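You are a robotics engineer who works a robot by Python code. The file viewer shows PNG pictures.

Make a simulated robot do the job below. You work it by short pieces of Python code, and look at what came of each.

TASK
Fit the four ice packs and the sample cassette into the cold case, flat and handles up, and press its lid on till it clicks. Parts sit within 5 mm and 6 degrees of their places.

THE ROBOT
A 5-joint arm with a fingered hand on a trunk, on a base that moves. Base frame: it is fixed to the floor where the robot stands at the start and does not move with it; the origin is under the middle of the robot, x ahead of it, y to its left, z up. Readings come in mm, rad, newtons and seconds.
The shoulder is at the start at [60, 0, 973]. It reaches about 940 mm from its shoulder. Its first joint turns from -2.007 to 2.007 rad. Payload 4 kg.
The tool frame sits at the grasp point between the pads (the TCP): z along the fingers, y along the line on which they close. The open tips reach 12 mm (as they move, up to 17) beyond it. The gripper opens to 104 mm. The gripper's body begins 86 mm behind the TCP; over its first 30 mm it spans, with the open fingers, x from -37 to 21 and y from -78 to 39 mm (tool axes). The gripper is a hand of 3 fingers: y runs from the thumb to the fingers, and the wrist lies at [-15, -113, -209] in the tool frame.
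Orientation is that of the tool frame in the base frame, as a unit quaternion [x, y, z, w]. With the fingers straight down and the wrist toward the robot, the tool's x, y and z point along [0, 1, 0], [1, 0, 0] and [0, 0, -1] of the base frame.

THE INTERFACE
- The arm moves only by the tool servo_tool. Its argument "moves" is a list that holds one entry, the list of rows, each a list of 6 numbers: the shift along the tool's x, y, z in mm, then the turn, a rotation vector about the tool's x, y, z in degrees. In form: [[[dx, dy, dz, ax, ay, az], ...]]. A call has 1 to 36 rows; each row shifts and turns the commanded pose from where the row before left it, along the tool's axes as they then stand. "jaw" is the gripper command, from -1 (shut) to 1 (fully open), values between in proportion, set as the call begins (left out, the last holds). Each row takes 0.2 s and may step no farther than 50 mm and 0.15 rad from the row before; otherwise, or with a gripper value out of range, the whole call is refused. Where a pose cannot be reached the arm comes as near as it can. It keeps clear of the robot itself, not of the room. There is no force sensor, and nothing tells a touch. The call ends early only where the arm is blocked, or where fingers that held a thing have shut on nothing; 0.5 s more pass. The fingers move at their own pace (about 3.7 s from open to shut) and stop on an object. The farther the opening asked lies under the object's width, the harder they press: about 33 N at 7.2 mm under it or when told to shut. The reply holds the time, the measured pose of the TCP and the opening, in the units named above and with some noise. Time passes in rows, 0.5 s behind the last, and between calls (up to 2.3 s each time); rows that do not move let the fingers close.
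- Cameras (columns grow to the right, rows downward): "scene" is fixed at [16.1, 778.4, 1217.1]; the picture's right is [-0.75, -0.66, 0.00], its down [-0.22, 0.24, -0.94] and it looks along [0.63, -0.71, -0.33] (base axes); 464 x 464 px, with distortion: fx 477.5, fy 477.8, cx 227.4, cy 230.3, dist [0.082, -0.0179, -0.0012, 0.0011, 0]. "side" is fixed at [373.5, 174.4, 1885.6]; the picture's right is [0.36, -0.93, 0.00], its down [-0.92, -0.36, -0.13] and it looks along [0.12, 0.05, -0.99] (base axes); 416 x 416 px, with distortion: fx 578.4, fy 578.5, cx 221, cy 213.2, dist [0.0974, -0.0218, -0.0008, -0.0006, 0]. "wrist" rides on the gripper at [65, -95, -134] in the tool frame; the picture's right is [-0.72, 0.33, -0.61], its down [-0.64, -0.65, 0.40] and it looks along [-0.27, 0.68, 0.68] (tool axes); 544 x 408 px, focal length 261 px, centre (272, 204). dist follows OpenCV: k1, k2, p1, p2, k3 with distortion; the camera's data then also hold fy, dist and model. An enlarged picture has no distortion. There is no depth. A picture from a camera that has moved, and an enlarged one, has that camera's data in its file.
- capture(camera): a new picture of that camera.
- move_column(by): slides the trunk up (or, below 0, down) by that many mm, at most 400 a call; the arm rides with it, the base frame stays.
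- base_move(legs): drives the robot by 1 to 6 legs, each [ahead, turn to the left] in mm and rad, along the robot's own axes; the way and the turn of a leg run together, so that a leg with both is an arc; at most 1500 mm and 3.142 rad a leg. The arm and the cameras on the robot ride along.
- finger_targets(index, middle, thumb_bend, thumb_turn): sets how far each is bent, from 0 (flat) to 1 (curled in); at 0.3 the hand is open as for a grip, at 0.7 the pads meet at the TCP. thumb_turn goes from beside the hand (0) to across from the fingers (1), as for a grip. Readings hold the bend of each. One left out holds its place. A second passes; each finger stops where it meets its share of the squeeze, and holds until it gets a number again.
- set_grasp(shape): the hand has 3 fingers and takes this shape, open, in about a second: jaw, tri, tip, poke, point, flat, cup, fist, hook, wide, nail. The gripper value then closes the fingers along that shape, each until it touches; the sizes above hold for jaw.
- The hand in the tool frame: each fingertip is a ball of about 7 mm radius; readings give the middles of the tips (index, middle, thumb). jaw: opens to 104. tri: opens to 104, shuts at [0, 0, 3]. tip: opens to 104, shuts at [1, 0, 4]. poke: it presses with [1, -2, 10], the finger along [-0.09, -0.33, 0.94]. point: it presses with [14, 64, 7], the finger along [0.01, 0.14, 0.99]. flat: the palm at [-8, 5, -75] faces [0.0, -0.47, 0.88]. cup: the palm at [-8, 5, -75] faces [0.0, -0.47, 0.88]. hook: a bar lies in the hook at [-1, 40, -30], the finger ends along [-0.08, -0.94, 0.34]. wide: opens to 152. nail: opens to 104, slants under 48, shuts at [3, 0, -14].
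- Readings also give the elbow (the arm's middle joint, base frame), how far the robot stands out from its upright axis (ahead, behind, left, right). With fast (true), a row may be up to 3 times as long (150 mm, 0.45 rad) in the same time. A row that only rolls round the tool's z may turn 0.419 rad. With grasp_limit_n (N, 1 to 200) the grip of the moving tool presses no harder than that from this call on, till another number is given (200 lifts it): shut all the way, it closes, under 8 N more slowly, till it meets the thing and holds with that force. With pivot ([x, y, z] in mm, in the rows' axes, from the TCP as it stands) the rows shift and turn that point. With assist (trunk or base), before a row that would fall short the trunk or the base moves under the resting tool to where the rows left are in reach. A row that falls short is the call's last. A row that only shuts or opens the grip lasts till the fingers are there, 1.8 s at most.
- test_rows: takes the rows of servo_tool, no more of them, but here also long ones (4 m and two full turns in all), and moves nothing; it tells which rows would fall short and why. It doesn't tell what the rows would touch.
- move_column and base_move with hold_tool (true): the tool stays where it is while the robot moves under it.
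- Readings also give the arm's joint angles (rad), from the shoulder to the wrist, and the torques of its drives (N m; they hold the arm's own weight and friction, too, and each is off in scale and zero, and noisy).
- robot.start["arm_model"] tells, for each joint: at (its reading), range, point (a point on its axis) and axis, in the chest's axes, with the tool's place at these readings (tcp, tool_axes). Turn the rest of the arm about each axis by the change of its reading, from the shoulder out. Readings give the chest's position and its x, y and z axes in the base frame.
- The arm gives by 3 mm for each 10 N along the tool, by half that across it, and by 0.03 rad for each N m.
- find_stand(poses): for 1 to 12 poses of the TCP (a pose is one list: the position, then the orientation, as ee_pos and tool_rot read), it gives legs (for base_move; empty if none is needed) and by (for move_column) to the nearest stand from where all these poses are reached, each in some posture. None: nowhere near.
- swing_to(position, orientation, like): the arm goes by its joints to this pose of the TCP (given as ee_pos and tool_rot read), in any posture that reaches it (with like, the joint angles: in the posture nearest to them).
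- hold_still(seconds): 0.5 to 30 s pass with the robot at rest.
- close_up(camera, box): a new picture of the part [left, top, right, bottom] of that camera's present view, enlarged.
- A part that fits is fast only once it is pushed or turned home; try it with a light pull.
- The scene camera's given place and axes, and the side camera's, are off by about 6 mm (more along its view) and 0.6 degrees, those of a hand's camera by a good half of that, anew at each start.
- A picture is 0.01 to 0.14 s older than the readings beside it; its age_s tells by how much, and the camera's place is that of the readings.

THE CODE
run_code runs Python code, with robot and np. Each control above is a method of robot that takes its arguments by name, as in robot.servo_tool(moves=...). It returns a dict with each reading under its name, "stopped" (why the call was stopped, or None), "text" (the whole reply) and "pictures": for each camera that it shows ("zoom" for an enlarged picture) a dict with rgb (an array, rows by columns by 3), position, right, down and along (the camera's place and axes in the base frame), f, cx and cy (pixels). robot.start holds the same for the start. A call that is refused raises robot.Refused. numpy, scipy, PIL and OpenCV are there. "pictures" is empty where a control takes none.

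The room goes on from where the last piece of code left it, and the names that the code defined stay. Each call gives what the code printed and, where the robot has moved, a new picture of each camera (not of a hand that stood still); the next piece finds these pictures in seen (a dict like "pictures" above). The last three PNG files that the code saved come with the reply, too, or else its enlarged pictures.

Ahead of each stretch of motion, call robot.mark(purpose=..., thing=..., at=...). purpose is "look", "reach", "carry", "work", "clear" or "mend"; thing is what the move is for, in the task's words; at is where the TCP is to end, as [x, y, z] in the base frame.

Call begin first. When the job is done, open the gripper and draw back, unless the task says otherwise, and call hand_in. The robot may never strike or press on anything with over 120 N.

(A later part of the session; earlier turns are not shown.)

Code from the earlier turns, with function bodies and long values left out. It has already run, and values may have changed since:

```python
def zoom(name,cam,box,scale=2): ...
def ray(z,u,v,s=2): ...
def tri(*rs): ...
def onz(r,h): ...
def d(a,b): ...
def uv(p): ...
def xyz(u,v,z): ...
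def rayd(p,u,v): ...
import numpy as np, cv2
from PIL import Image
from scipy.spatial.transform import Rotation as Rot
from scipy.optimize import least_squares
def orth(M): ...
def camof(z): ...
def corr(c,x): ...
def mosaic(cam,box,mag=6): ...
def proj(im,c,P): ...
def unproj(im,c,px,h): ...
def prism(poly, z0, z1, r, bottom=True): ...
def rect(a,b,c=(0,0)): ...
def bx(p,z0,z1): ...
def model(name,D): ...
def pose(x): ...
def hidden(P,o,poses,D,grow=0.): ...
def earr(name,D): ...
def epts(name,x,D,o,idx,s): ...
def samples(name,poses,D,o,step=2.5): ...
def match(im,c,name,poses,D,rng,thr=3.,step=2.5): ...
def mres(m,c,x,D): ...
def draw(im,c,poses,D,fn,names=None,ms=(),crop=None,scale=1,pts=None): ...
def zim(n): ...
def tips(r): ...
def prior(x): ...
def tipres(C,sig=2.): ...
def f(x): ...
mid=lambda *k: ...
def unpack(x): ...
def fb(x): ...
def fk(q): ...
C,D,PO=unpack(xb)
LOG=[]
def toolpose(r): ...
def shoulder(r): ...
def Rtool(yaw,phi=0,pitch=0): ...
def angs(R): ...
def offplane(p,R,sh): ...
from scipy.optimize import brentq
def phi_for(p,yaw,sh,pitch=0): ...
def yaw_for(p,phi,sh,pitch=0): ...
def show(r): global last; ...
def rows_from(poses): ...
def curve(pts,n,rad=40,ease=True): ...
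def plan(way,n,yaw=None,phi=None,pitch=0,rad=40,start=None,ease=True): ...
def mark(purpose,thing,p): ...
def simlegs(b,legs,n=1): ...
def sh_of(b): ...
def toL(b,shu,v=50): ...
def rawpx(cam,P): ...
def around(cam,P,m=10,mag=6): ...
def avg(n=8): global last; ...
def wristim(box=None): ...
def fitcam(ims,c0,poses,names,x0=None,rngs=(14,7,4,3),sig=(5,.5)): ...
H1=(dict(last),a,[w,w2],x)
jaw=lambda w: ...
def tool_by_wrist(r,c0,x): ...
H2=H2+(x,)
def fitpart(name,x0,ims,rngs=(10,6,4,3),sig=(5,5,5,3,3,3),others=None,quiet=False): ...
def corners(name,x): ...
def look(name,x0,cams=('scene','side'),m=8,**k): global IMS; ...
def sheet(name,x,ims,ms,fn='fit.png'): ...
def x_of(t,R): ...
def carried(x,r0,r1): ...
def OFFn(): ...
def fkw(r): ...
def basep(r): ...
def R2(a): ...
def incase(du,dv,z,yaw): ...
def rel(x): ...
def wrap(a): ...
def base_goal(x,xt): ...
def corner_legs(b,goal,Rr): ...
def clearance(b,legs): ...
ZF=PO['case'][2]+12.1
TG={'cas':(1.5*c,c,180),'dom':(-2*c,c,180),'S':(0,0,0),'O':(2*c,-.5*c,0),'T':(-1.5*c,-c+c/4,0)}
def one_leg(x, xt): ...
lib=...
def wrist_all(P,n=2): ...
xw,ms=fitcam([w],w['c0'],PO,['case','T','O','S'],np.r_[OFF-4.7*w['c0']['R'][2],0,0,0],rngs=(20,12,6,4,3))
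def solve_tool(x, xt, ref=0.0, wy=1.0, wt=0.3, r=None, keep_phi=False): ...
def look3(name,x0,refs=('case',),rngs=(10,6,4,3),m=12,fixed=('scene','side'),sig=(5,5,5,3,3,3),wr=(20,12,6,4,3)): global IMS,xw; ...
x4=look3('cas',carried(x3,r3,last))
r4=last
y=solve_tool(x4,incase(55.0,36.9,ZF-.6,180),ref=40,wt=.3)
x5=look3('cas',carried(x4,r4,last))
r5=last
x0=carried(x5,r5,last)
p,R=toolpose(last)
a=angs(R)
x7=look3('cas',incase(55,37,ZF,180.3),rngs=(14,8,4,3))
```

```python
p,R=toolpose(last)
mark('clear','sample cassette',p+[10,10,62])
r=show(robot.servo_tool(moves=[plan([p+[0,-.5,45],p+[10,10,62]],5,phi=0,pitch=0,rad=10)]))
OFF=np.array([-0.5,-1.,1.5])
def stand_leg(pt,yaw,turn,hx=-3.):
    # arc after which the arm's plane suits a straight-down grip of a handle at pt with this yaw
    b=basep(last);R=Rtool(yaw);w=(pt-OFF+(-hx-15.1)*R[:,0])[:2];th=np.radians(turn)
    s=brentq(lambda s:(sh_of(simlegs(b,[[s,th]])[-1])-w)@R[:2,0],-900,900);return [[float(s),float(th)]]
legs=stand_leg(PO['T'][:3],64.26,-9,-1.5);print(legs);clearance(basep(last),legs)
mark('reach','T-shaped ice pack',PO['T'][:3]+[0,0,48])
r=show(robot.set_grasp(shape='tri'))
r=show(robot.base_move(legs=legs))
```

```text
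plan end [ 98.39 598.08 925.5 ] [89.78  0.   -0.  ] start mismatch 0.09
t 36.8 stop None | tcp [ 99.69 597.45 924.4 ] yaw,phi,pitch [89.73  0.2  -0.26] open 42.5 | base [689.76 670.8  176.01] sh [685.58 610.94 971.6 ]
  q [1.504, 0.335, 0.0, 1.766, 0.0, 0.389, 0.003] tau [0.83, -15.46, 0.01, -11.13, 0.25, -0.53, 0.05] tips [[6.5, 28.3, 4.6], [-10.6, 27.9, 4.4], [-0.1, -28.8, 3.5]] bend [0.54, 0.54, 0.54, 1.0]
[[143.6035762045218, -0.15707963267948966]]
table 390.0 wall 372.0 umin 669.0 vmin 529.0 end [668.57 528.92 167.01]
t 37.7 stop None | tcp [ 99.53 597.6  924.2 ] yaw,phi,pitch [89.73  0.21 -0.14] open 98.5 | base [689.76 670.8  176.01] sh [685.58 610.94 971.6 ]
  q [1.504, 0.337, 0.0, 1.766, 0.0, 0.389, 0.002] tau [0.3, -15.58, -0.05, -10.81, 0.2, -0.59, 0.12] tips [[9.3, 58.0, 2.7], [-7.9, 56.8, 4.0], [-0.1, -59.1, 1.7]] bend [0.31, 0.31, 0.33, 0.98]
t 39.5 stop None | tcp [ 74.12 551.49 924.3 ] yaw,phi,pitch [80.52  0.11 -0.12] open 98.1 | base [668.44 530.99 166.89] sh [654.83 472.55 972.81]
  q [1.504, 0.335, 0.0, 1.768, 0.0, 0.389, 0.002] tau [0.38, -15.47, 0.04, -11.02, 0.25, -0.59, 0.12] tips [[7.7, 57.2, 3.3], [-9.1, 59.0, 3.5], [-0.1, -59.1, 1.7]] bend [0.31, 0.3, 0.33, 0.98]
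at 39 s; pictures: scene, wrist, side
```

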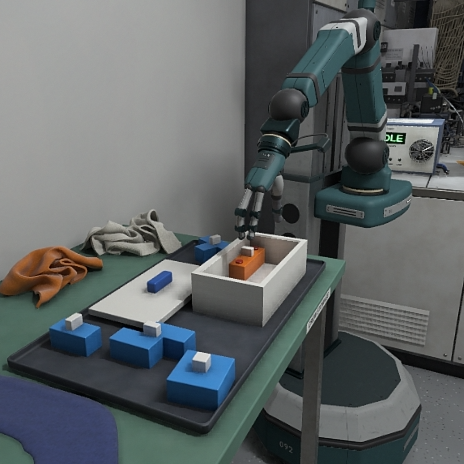

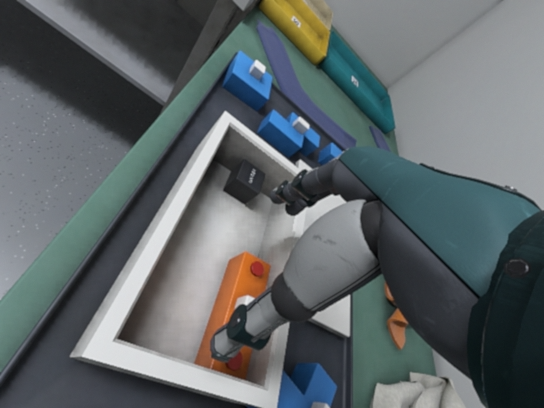

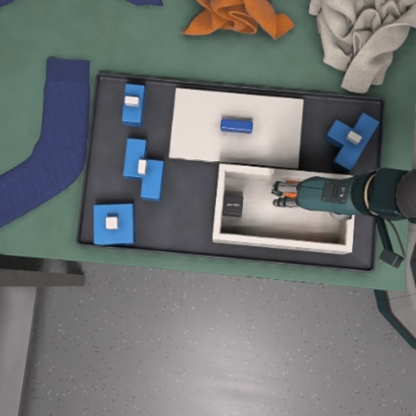

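```python
g=PO['T'][:3].copy();g[2]=878
mark('reach','T-shaped ice pack',g-OFF-[0,0,27])
r=show(robot.servo_tool(moves=[plan([g-OFF+[0,0,46],g-OFF],11,yaw=64.26,rad=30)],jaw=jaw(42)))
def handcheck(name,refs,hx=0.,wr=(20,12,6,4,3)):
    global xw
    w=wrist_all(np.concatenate([corners(n,PO[n]) for n in [name]+list(refs)]+[tips(last)]))
    xw,ms=fitcam([w],w['c0'],PO,[name]+list(refs),xw,rngs=wr);cw=corr(w['c0'],xw)
    Rv=cw['R'].T@CTR;pv=cw['o']-Rv@CTP
    print('tool by wrist',pv,angs(Rv),'OFF',pv-toolpose(last)[0],'handle foot in tool',Rv.T@(PO[name][:3]+[0,0,D['l1'] if name=='lid' else D['h']]-pv))
    tp=pv+np.array(last['fingertips'])@Rv.T;a=[]
    for im,c in[(around(k,np.r_[tp,[PO[name][:3]]],12),C[k]) for k in('scene','side')]+[(w,cw)]:
        draw(im,c,PO,D,'/tmp/t.bmp',names=[name],pts=[(p,7) for p in tp]);a.append(np.array(Image.open('/tmp/t.bmp')))
    h=max(q.shape[0] for q in a);Image.fromarray(np.concatenate([np.pad(q,((0,h-q.shape[0]),(0,0),(0,0))) for q in a],1)).save('fit.png')
    return pv,Rv
rr=[q for q in LOG if 'wrist' in q['pictures']];print(len(rr))
CTR=orth(np.mean([camof(q['pictures']['wrist'])['R']@toolpose(q)[1] for q in rr],0))
CTP=np.mean([toolpose(q)[1].T@(camof(q['pictures']['wrist'])['o']-toolpose(q)[0]) for q in rr],0);print(CTP,CTR)
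CTP=CTP+4.7*CTR[2]
pv,Rv=handcheck('T',['case','cas'])
# the cassette, now in free view
IM=[(around(k,corners('cas',x7),10),C[k]) for k in('scene','side')]
x,ms=fitpart('cas',incase(55,37.5,ZF,180),IM,rngs=(6,4,3))
x,ms=fitpart('cas',incase(55,37.5,ZF,180),IM,rngs=(6,4,3),sig=(5,5,.001,3,.001,.001));print(rel(x));PO['cas']=x
a=[]
for im,c_ in IM: draw(im,c_,PO,D,'/tmp/t.bmp',names=['cas','case'],ms=ms,scale=2,crop=(0,50,460,400));a.append(np.array(Image.open('/tmp/t.bmp')))
Image.fromarray(np.concatenate(a,1)).save('m1.png')
```

```text
plan end [150.03 698.85 876.5 ] [64.26  0.02 -0.  ] start mismatch 0.11
t 42.0 stop None | tcp [149.13 699.82 875.9 ] yaw,phi,pitch [64.23  0.01 -0.11] open 42.2 | base [668.44 530.99 166.87] sh [654.82 472.56 972.81]
  q [1.792, 0.323, 0.0, 1.937, 0.0, 0.234, 0.0] tau [0.38, -14.38, 0.1, -10.13, 0.23, -0.66, 0.11] tips [[8.8, 28.2, 4.3], [-9.2, 28.4, 4.4], [-0.4, -29.8, 2.3]] bend [0.54, 0.54, 0.53, 1.0]
1
[  67.45  -97.21 -134.68] [[-0.72  0.32 -0.61]
 [-0.64 -0.65  0.41]
 [-0.27  0.69  0.68]]
cam fit [ 1.57 -1.35  4.78 -0.42 -0.24 -0.36] med 0.2814335767151813 303
tool by wrist [153.27 698.89 882.23] [63.74  0.25  0.53] OFF [ 4.14 -0.93  6.33] handle foot in tool [ 2.38  3.32 46.14]
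fit cas [ 87.59 590.94 815.18 180.11   0.36  -0.22] sd [0.16 0.05 0.1  0.09 0.14 0.17] med 0.28 [189, 186]
fit cas [ 87.56 591.02 814.72 180.17   0.    -0.  ] sd [0.07 0.03 0.   0.07 0.   0.  ] med 0.38 [193, 186]
[ 55.69  37.7   12.1  180.06   0.    -0.  ]
at 42 s; pictures: scene, wrist, side, fit.png, m1.png
```

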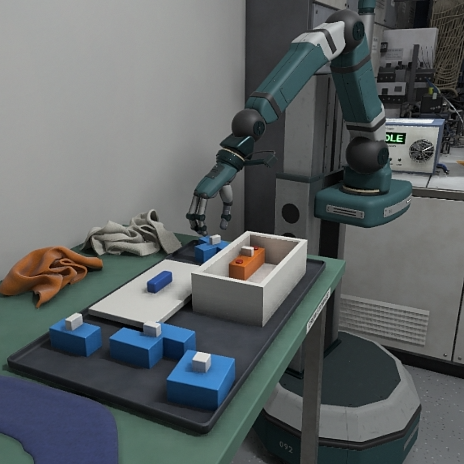

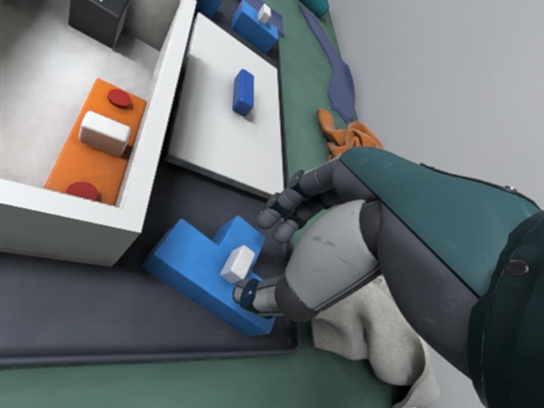

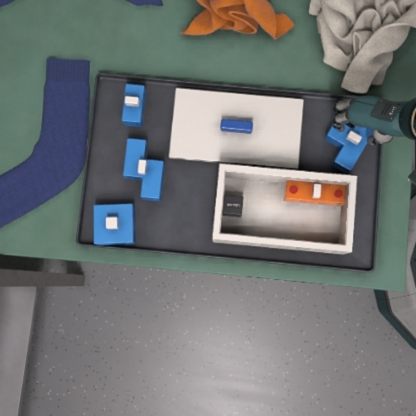

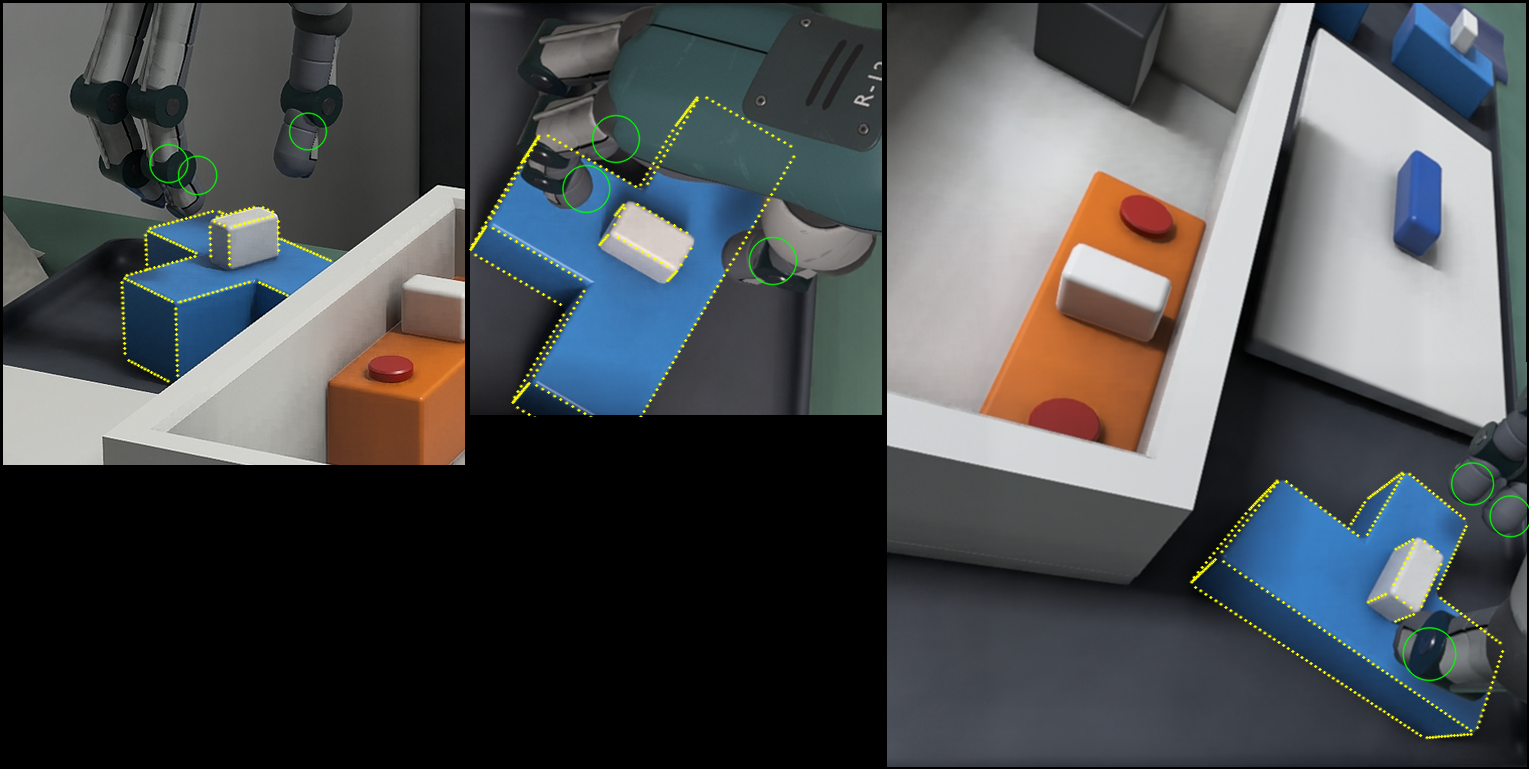

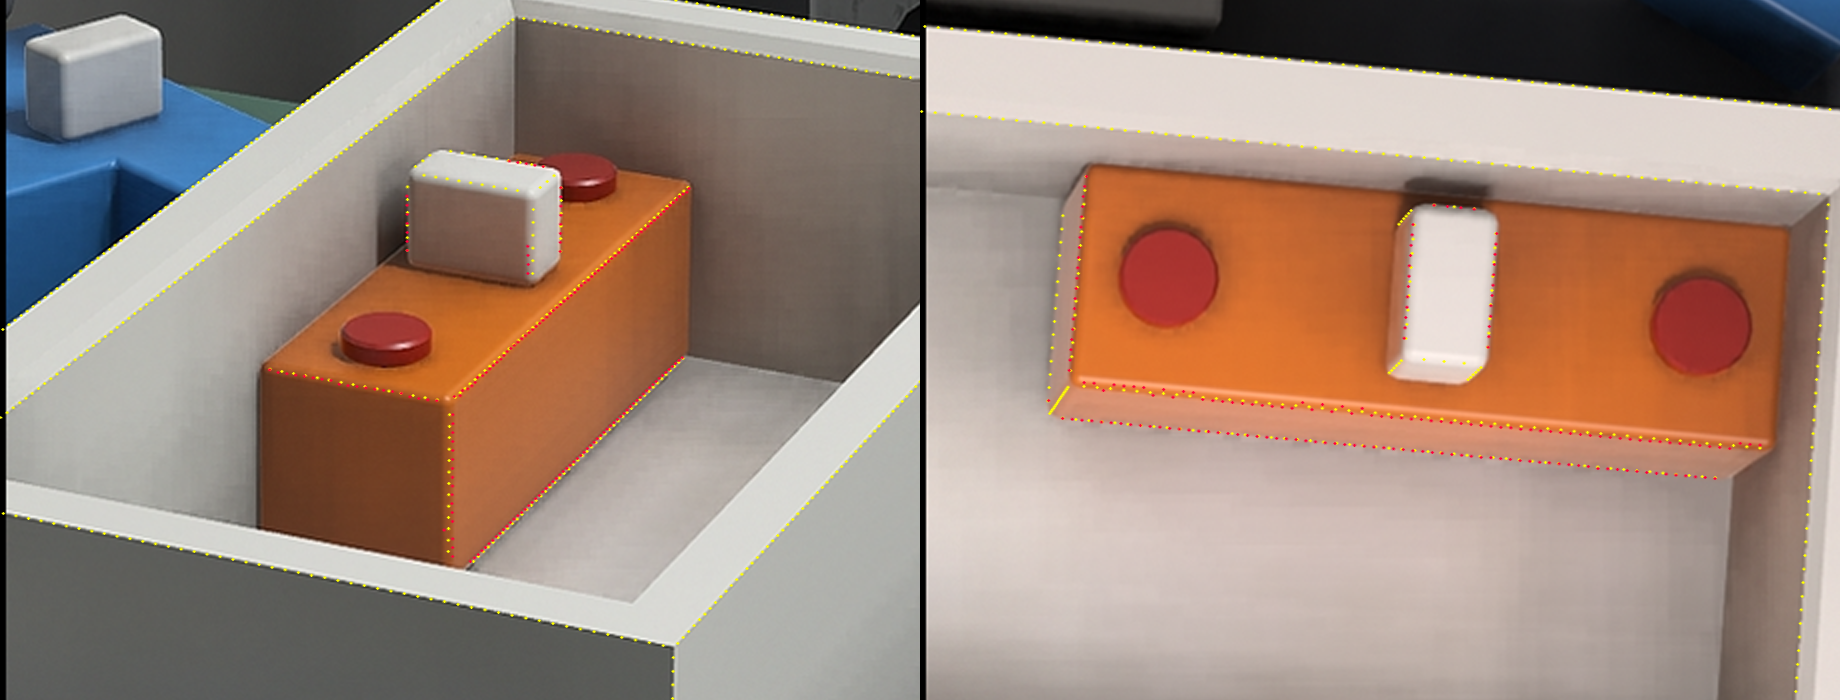

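```python
lib=lib.replace("np.where(sil,1,.4)","np.where(sil,1,.6 if name=='case' else .12)").replace("if k!=name},D,.6)","if k!=name},D,-.3)")
open('lib.py','w').write(lib);exec(lib);D['tp']=0.1
p,R=toolpose(last);c0=wristim()['c0'];print(R.T@(c0['o']-p),Rot.from_matrix(c0['R']@R).as_euler('xyz',degrees=True),Rot.from_matrix(CTR).as_euler('xyz',degrees=True))
for i in range(3): c1=wristim()['c0'];print(c1['o']-c0['o'])
CTR=Rot.from_matrix([c0['R']@R,H1[2][0]['c0']['R']@toolpose(H1[0])[1],H2[3]['c0']['R']@toolpose(H2[0])[1]]).mean().as_matrix()
CTP=np.array([64.9,-95,-133.8])-4.7*CTR[2]
pv,Rv=handcheck('T',['case','cas','lid'])
```

```text
[  64.92  -94.05 -134.38] [  45.13   15.75 -138.36] [  45.39   15.63 -138.29]
[0. 0. 0.]
[0. 0. 0.]
[0. 0. 0.]
cam fit [ 1.74 -3.77  5.37  0.03 -0.29 -0.38] med 0.10924600948627708 711
tool by wrist [149.19 699.64 878.5 ] [63.79 -0.21  0.13] OFF [ 0.06 -0.17  2.6 ] handle foot in tool [ 1.61 -1.   42.43]
at 42 s; pictures: fit.png
```

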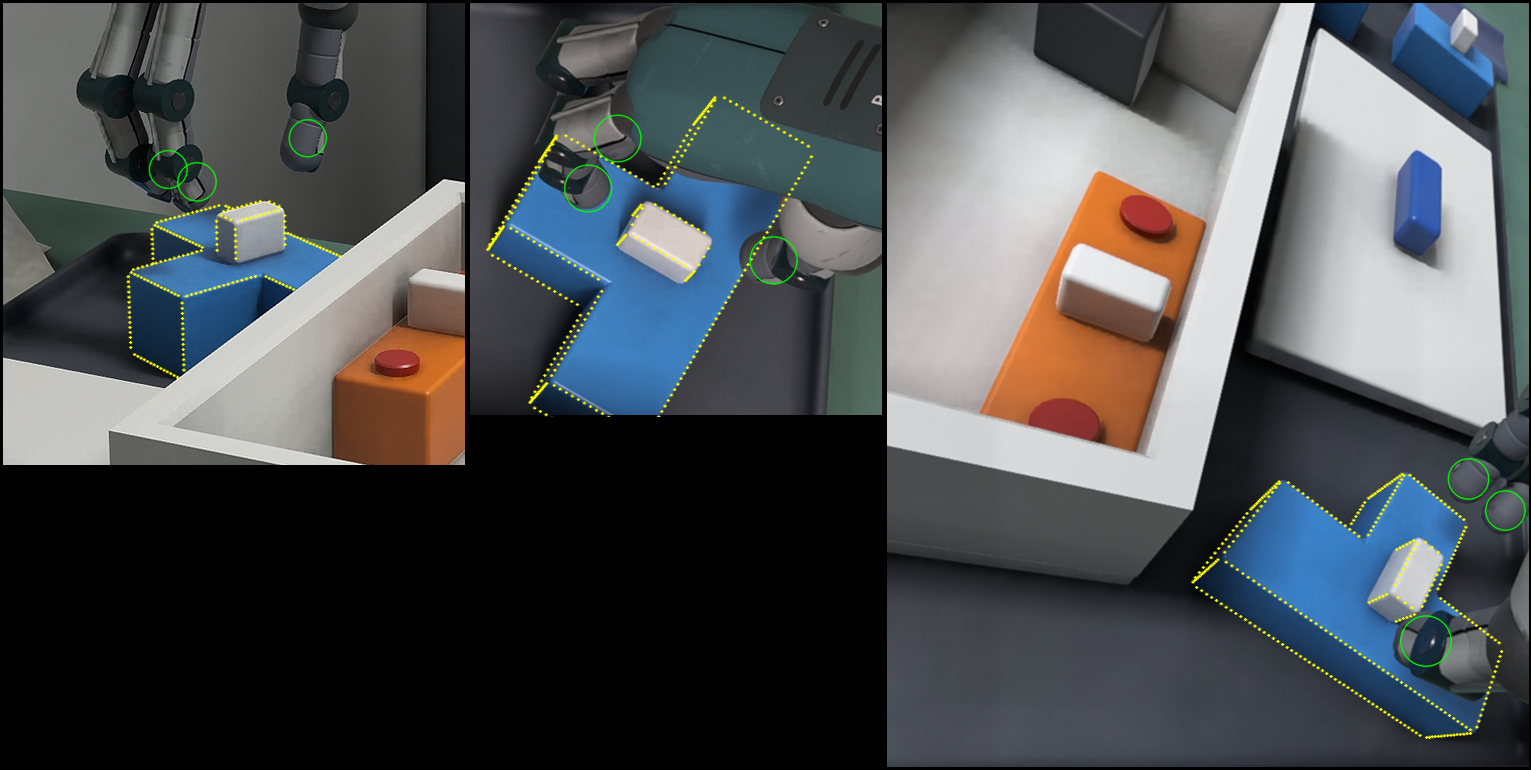

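```python
tp=pv+np.array(last['fingertips'])@Rv.T
IM={k:around(k,tp,5) for k in('scene','side')}
for k in IM: draw(IM[k],C[k],PO,D,k+'.png',names=[],pts=[(p,7) for p in tp],scale=3,crop=(40,80,420,340))
```

```text
at 42 s; pictures: scene.png, side.png
```

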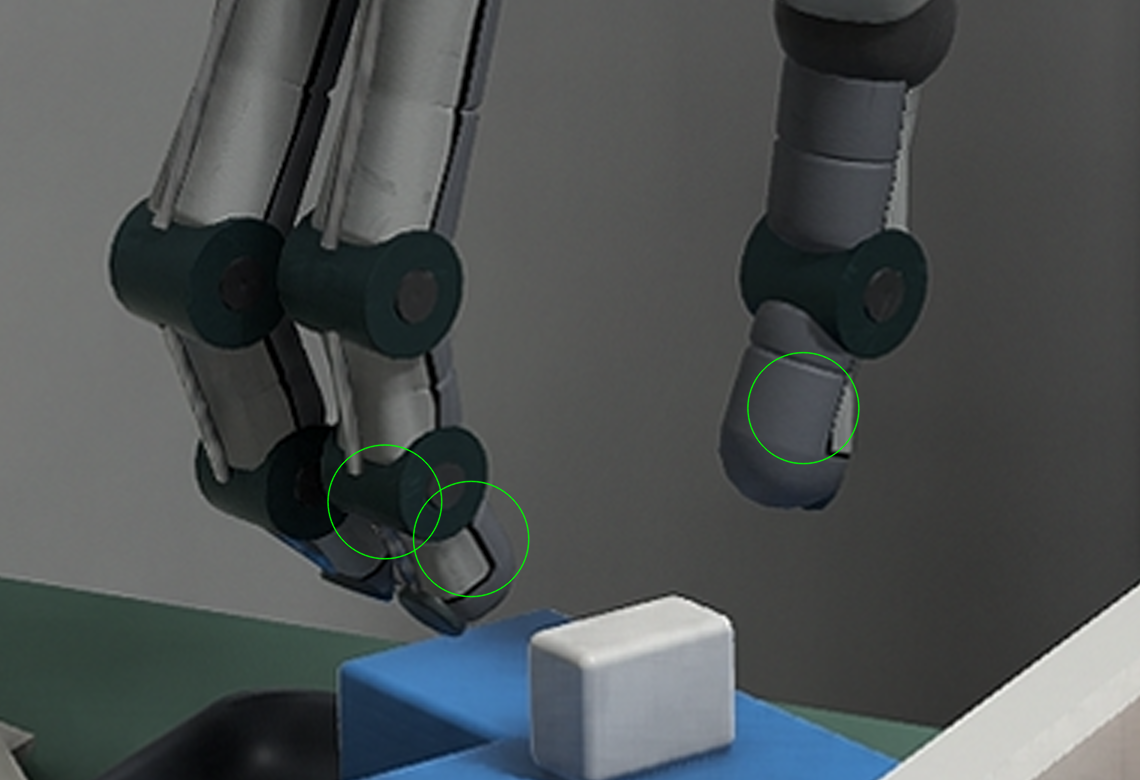

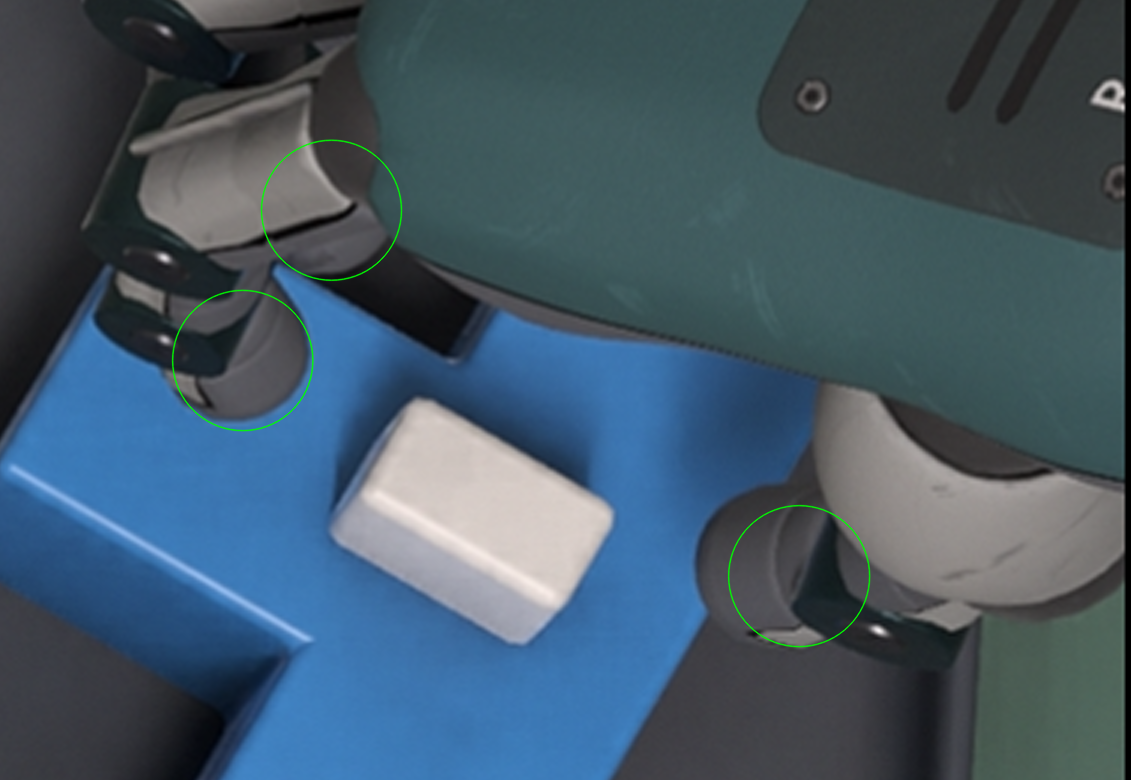

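```python
def ray2(im,c,px):
    d=c['R'].T@np.array([(px[0]-im['cx'])/im['f'],(px[1]-im['cy'])/im['f'],1]);return c['o'],d/np.linalg.norm(d)
Rt=Rtool(64.26);h0=PO['T'][:3]+[0,0,D['h']]
for n,a,b in[('thumb',(785,447),(778,566)),('index',(457,561),(238,352)),('thumbIP',(884,294),(878,632)),('iPIP',(416,296),(160,262)),('iDIP',(449,484),(163,342)),('mPIP',(240,288),(158,35)),('handle top',(632,632),(488,506))]:
    p,e=tri(ray2(IM['scene'],C['scene'],np.array(a)/3+[40,80]),ray2(IM['side'],C['side'],np.array(b)/3+[40,80]));print(n,Rt.T@(p-h0),np.round(e,2),'in tool',Rv.T@(p-pv))
```

```text
thumb [ -3.26 -26.92 -35.01] [0.05 0.05] in tool [ -2.   -27.97   7.49]
index [  5.4   30.18 -34.91] [0.13 0.13] in tool [ 7.13 29.05  7.43]
thumbIP [  4.68 -36.69 -55.26] [0.07 0.07] in tool [  5.79 -37.85 -12.76]
iPIP [ 15.1   42.27 -73.61] [0.01 0.01] in tool [ 16.79  40.98 -31.33]
iDIP [ 13.35  37.2  -48.53] [0.25 0.25] in tool [15.09 35.98 -6.23]
mPIP [ -5.06  53.67 -71.96] [0.07 0.07] in tool [ -3.27  52.54 -29.63]
handle top [  0.07  -0.13 -17.24] [0.14 0.14] in tool [ 1.62 -1.17 25.19]
at 42 s; pictures: none, as the robot has not moved
```

```python
p,R=toolpose(last);g=p+Rt@[3.1,-1.8,25.]
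mark('reach','T-shaped ice pack',g)
r=show(robot.servo_tool(moves=[plan([g+[0,0,14],g],5,yaw=64.4,rad=8)]))
pv,Rv=handcheck('T',['case','lid'])
```

```text
plan end [149.4  696.25 850.9 ] [64.4   0.11  0.  ] start mismatch -0.0
t 43.2 stop None | tcp [151.64 695.15 850.9 ] yaw,phi,pitch [64.34  0.11  0.01] open 42.2 | base [668.42 530.89 166.87] sh [654.79 472.46 972.8 ]
  q [1.787, 0.36, 0.0, 1.969, 0.0, 0.166, 0.005] tau [0.8, -15.14, 0.15, -9.57, 0.24, -0.56, 0.06] tips [[8.8, 28.2, 4.3], [-9.2, 28.4, 4.4], [-0.4, -29.8, 2.3]] bend [0.54, 0.54, 0.53, 1.0]
cam fit [ 1.11 -4.48  5.8   0.02 -0.46 -0.49] med 0.09424910646818804 537
tool by wrist [150.24 695.02 853.19] [63.94  0.01  0.12] OFF [-1.4  -0.14  2.29] handle foot in tool [-2.24  1.92 17.12]
at 43 s; pictures: scene, wrist, side, fit.png
```

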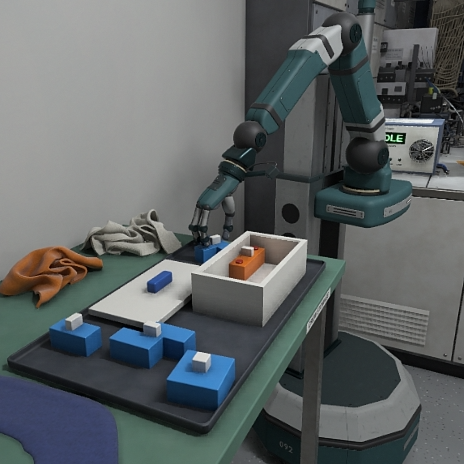

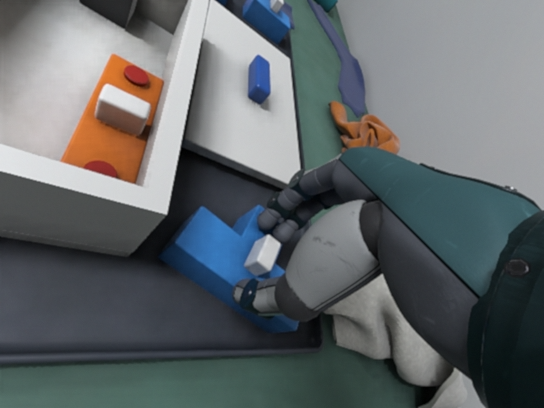

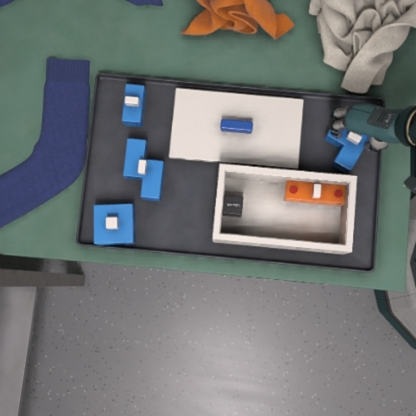

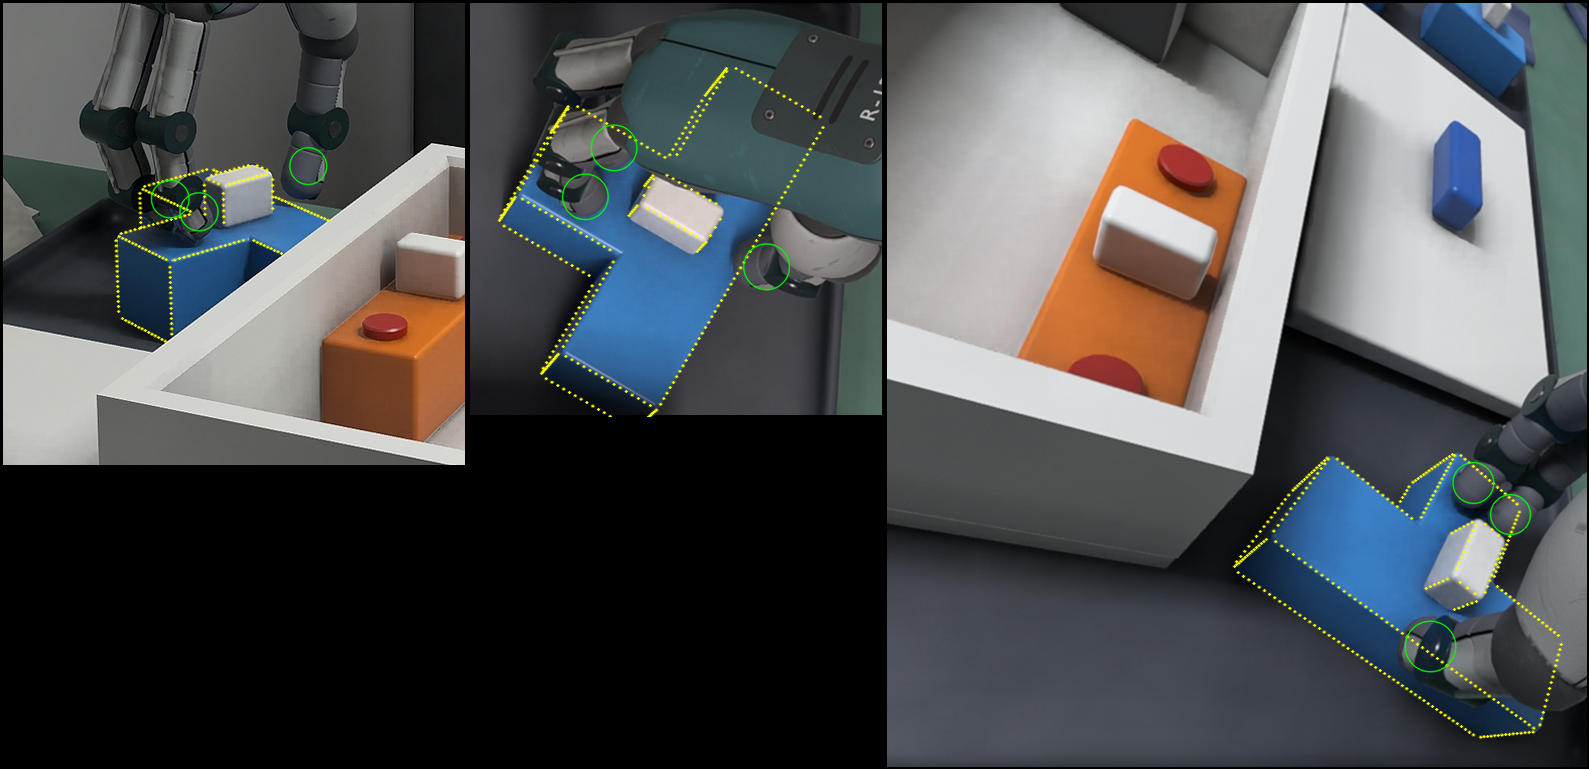

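```python
r=show(robot.servo_tool(moves=[[[0]*6]],jaw=-1,grasp_limit_n=15))
T0=PO['T'].copy()
xg=look3('T',T0,refs=('case','lid'),sig=(5,5,5,3,1,1));rg=last;print(T0)
```

```text
t 45.1 stop None | tcp [151.55 695.18 850.7 ] yaw,phi,pitch [64.34  0.   -0.  ] open 21.6 | base [668.35 531.02 166.87] sh [654.72 472.59 972.81]
  q [1.787, 0.36, 0.0, 1.969, 0.0, 0.164, 0.003] tau [0.6, -15.19, -0.15, -10.12, 0.22, -0.66, 0.09] tips [[9.3, 15.4, 2.0], [-9.4, 17.7, 4.0], [0.2, -17.2, 1.8]] bend [0.63, 0.63, 0.61, 1.0]
cam fit [13.75 -3.5   3.45 -0.14  0.46 -0.09] med 0.1626602769636274 343
fit T [150.26 697.89 802.72  64.02   0.29  -0.25] sd [0.07 0.09 0.09 0.09 0.19 0.16] med 0.16 [162, 189, 18]
rel [118.58 144.45   0.1   63.91   0.29  -0.25] top [118.44 144.29]
[149.53 697.85 802.62  64.26]
at 45 s; pictures: scene, wrist, side, fit.png
```

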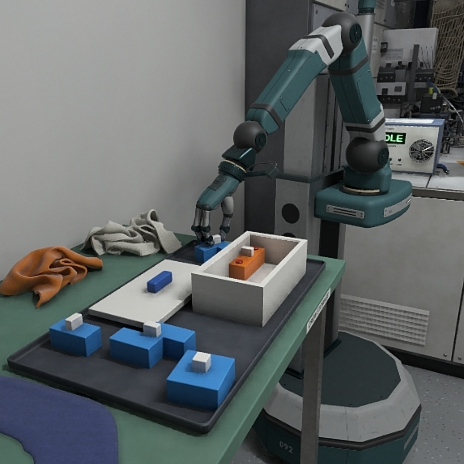

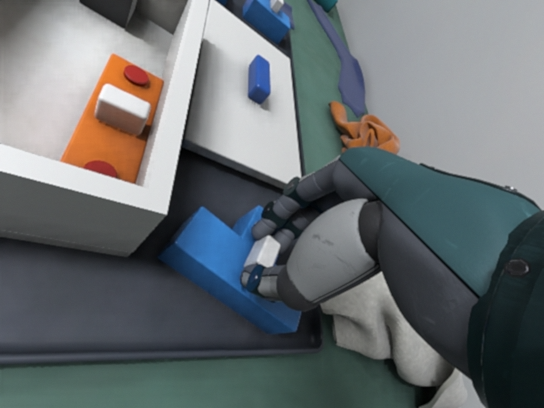

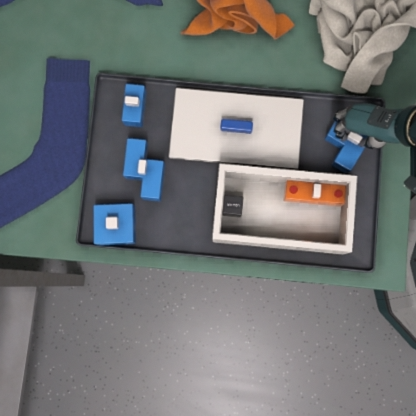

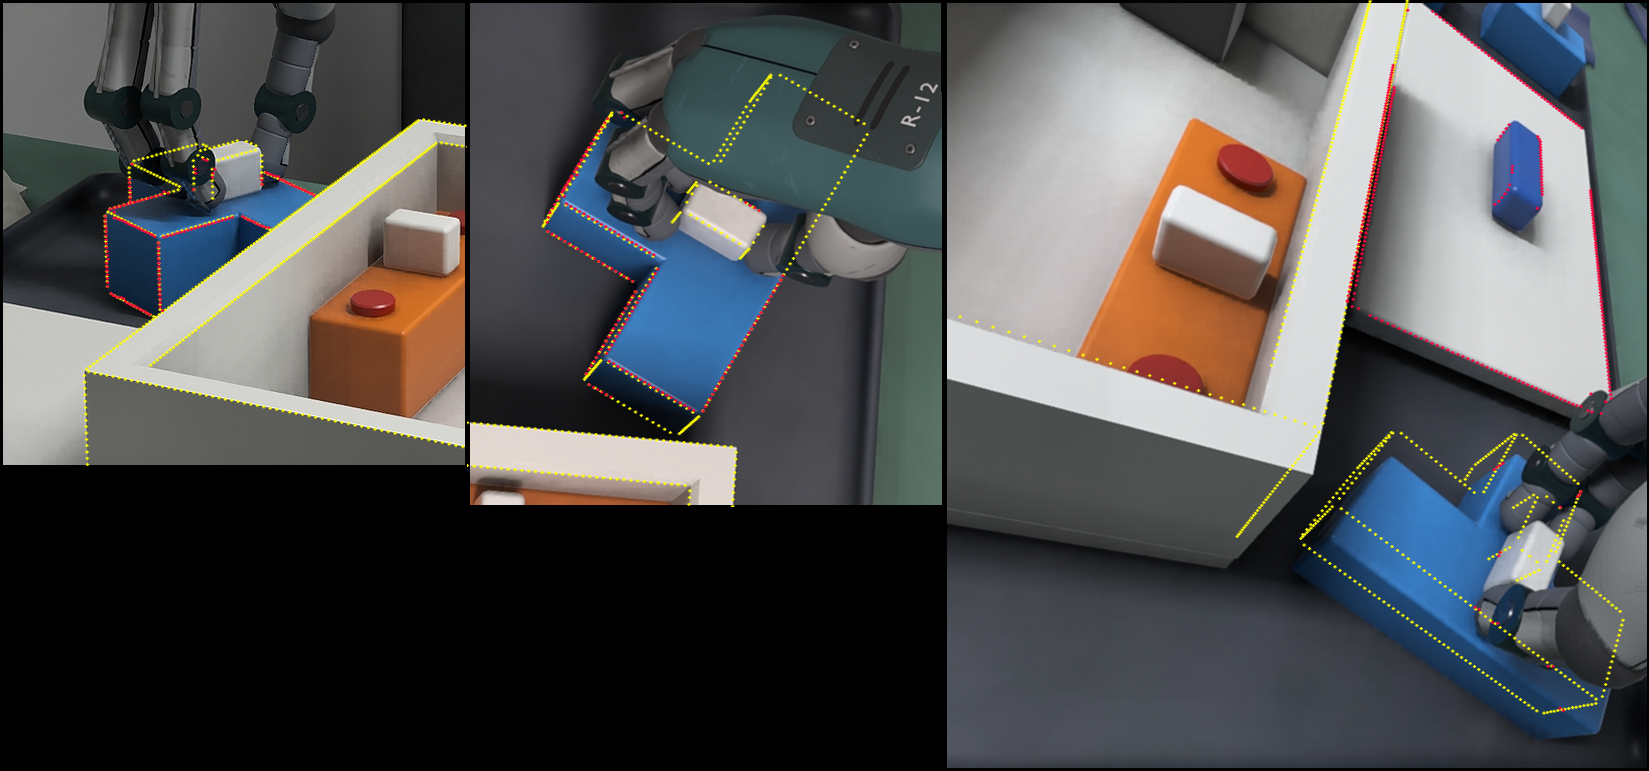

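```python
xw=np.array([1.3,-4.2,5.6,0,-.4,-.45])
p,R=toolpose(last)
xt=incase(TG['T'][0],TG['T'][1],ZF,0)
mark('carry','T-shaped ice pack',xt[:3]+[0,0,48])
r=show(robot.servo_tool(moves=[plan([p+[0,0,102]],7,phi=0)]))
xp=carried(xg,rg,last);print(xp)
xl=look3('T',xp,refs=('case','lid','cas'),sig=(5,5,5,3,1,1),wr=(10,6,4,3));rl=last
```

```text
plan end [151.55 695.18 952.7 ] [64.56  0.   -0.  ] start mismatch 0.22
t 47.0 stop None | tcp [150.86 695.69 952.4 ] yaw,phi,pitch [64.34  0.   -0.  ] open 19.6 | base [668.25 531.04 166.87] sh [654.62 472.61 972.81]
  q [1.787, 0.209, 0.0, 1.854, 0.0, 0.431, 0.003] tau [0.15, -14.97, 0.08, -12.7, 0.2, -0.68, 0.13] tips [[9.3, 16.2, 4.1], [-8.2, 15.3, 4.3], [0.2, -17.2, 1.8]] bend [0.63, 0.63, 0.62, 1.0]
[149.57 698.4  904.42  64.02   0.29  -0.25]
cam fit [ 1.69 -3.48  6.51 -0.   -0.28 -0.48] med 0.09813902820347825 502
fit T [150.73 698.13 904.9   62.21  -0.08  -0.53] sd [0.04 0.04 0.05 0.05 0.08 0.1 ] med 0.18 [319, 204, 312]
rel [119.06 144.7  102.28  62.11  -0.08  -0.53] top [118.75 144.74]
at 47 s; pictures: scene, wrist, side, fit.png
```

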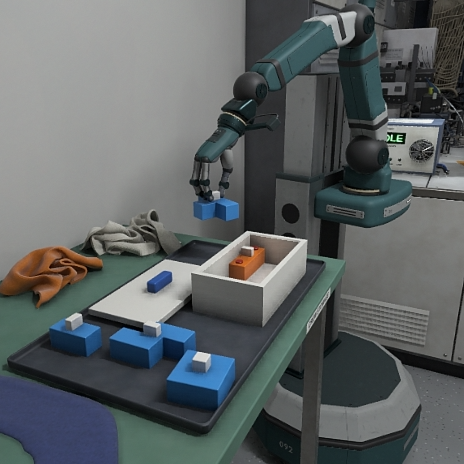

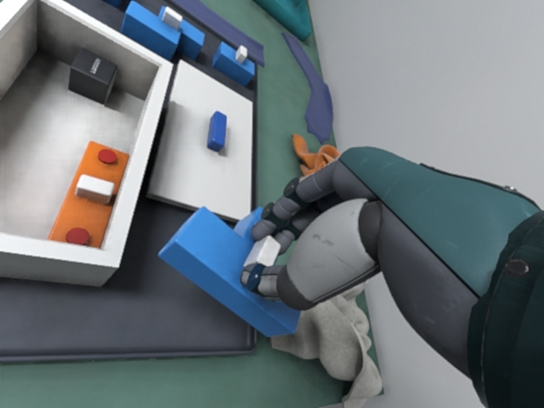

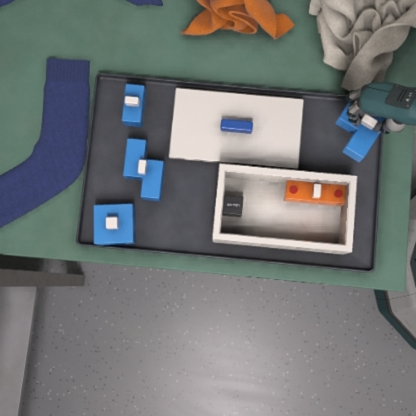

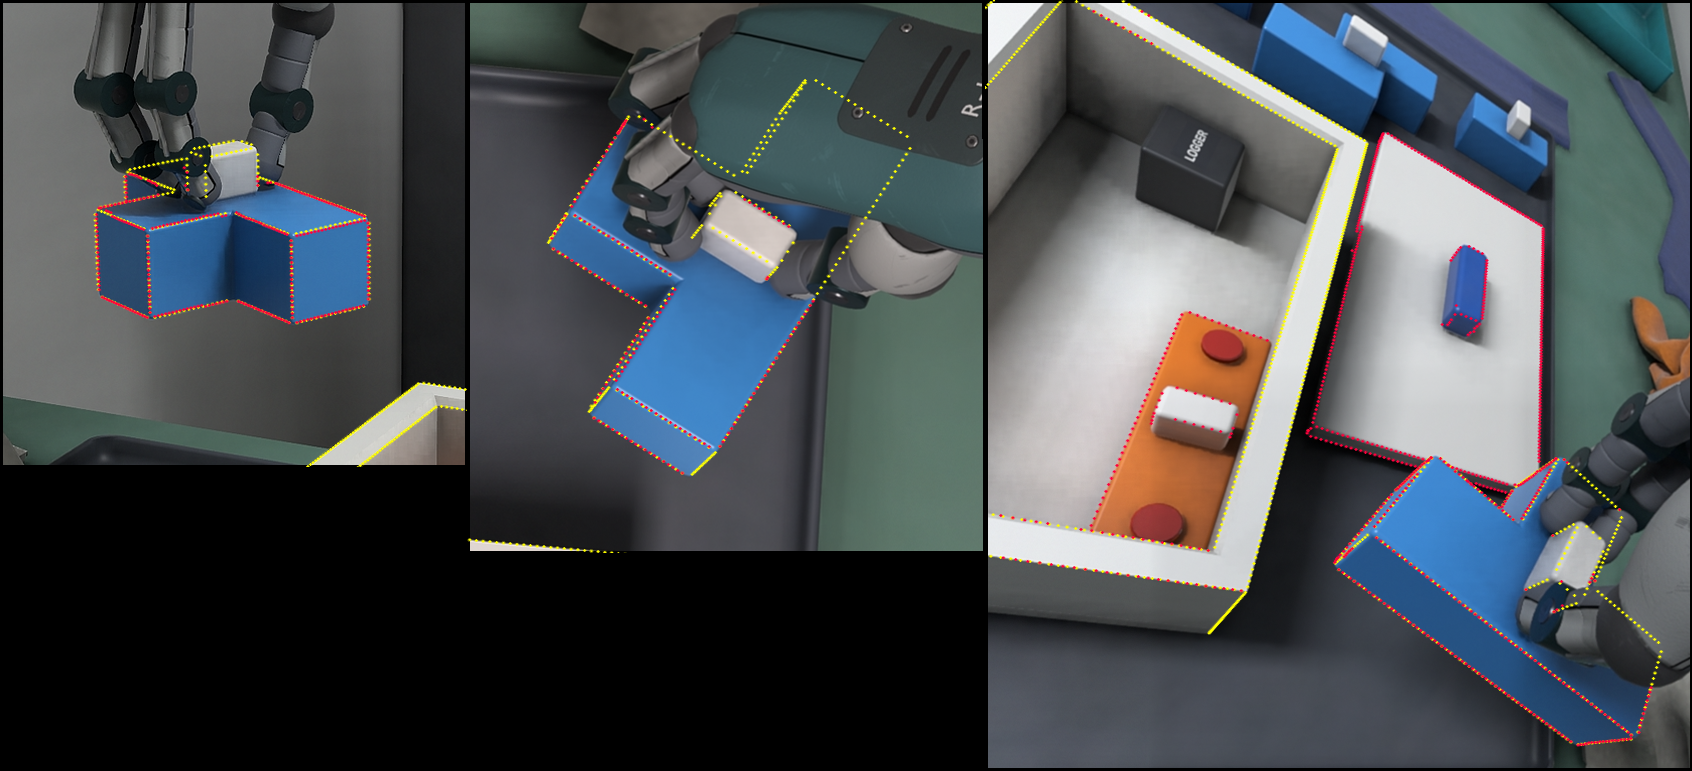

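```python
b=basep(last);th=np.radians(90-b[2]);Rr=360
mk=lambda s:[[float(s[0]),0.],[float(-Rr*th),float(th)],[float(s[1]),0.]]
legs=mk(least_squares(lambda s:simlegs(b,mk(s))[-1][:2]-[170,40],[0,0]).x);print(legs);clearance(b,legs)
mark('carry','T-shaped ice pack',xt[:3]+[0,0,48])
r=show(robot.base_move(legs=legs))
OFF=np.array([-3,0.,2]);xp=carried(xl,rl,last);print(xp)
xw=np.array([-4.5,-3,5.6,0,-.2,-.4])
x2=look3('T',xp,refs=('case','lid'),sig=(5,5,5,3,1,1),rngs=(22,14,8,4,3));r2=last
```

```text
[[218.54513641927238, 0.0], [482.97937071478896, -1.341609363096636], [98.01381475908859, 0.0]]
table 356.0 wall 512.0 umin 170.0 vmin 40.0 end [170.  40.  90.]
t 53.2 stop None | tcp [217.04 581.59 952.8 ] yaw,phi,pitch [-12.9    0.16  -0.  ] open 18.4 | base [171.19  39.93  89.73] sh [111.19  40.21 972.51]
  q [1.787, 0.211, 0.0, 1.854, 0.0, 0.431, 0.003] tau [0.35, -14.41, 0.01, -12.0, 0.25, -0.69, 0.14] tips [[9.3, 16.2, 4.1], [-8.2, 15.3, 4.3], [-0.1, -16.5, 2.4]] bend [0.63, 0.63, 0.63, 1.0]
[216.92 579.37 905.29 -15.03  -0.49   0.12]
cam fit [ 0.  0.  0.  0.  0. -0.] med 0.0 6
fit T [217.19 581.72 904.65 -13.72  -0.02  -0.27] sd [0.06 0.05 0.05 0.07 0.11 0.07] med 0.19 [319, 167, 94]
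rel [185.3   28.17 102.03 -13.83  -0.02  -0.27] top [185.14  28.18]
at 53 s; pictures: scene, wrist, side, fit.png
```

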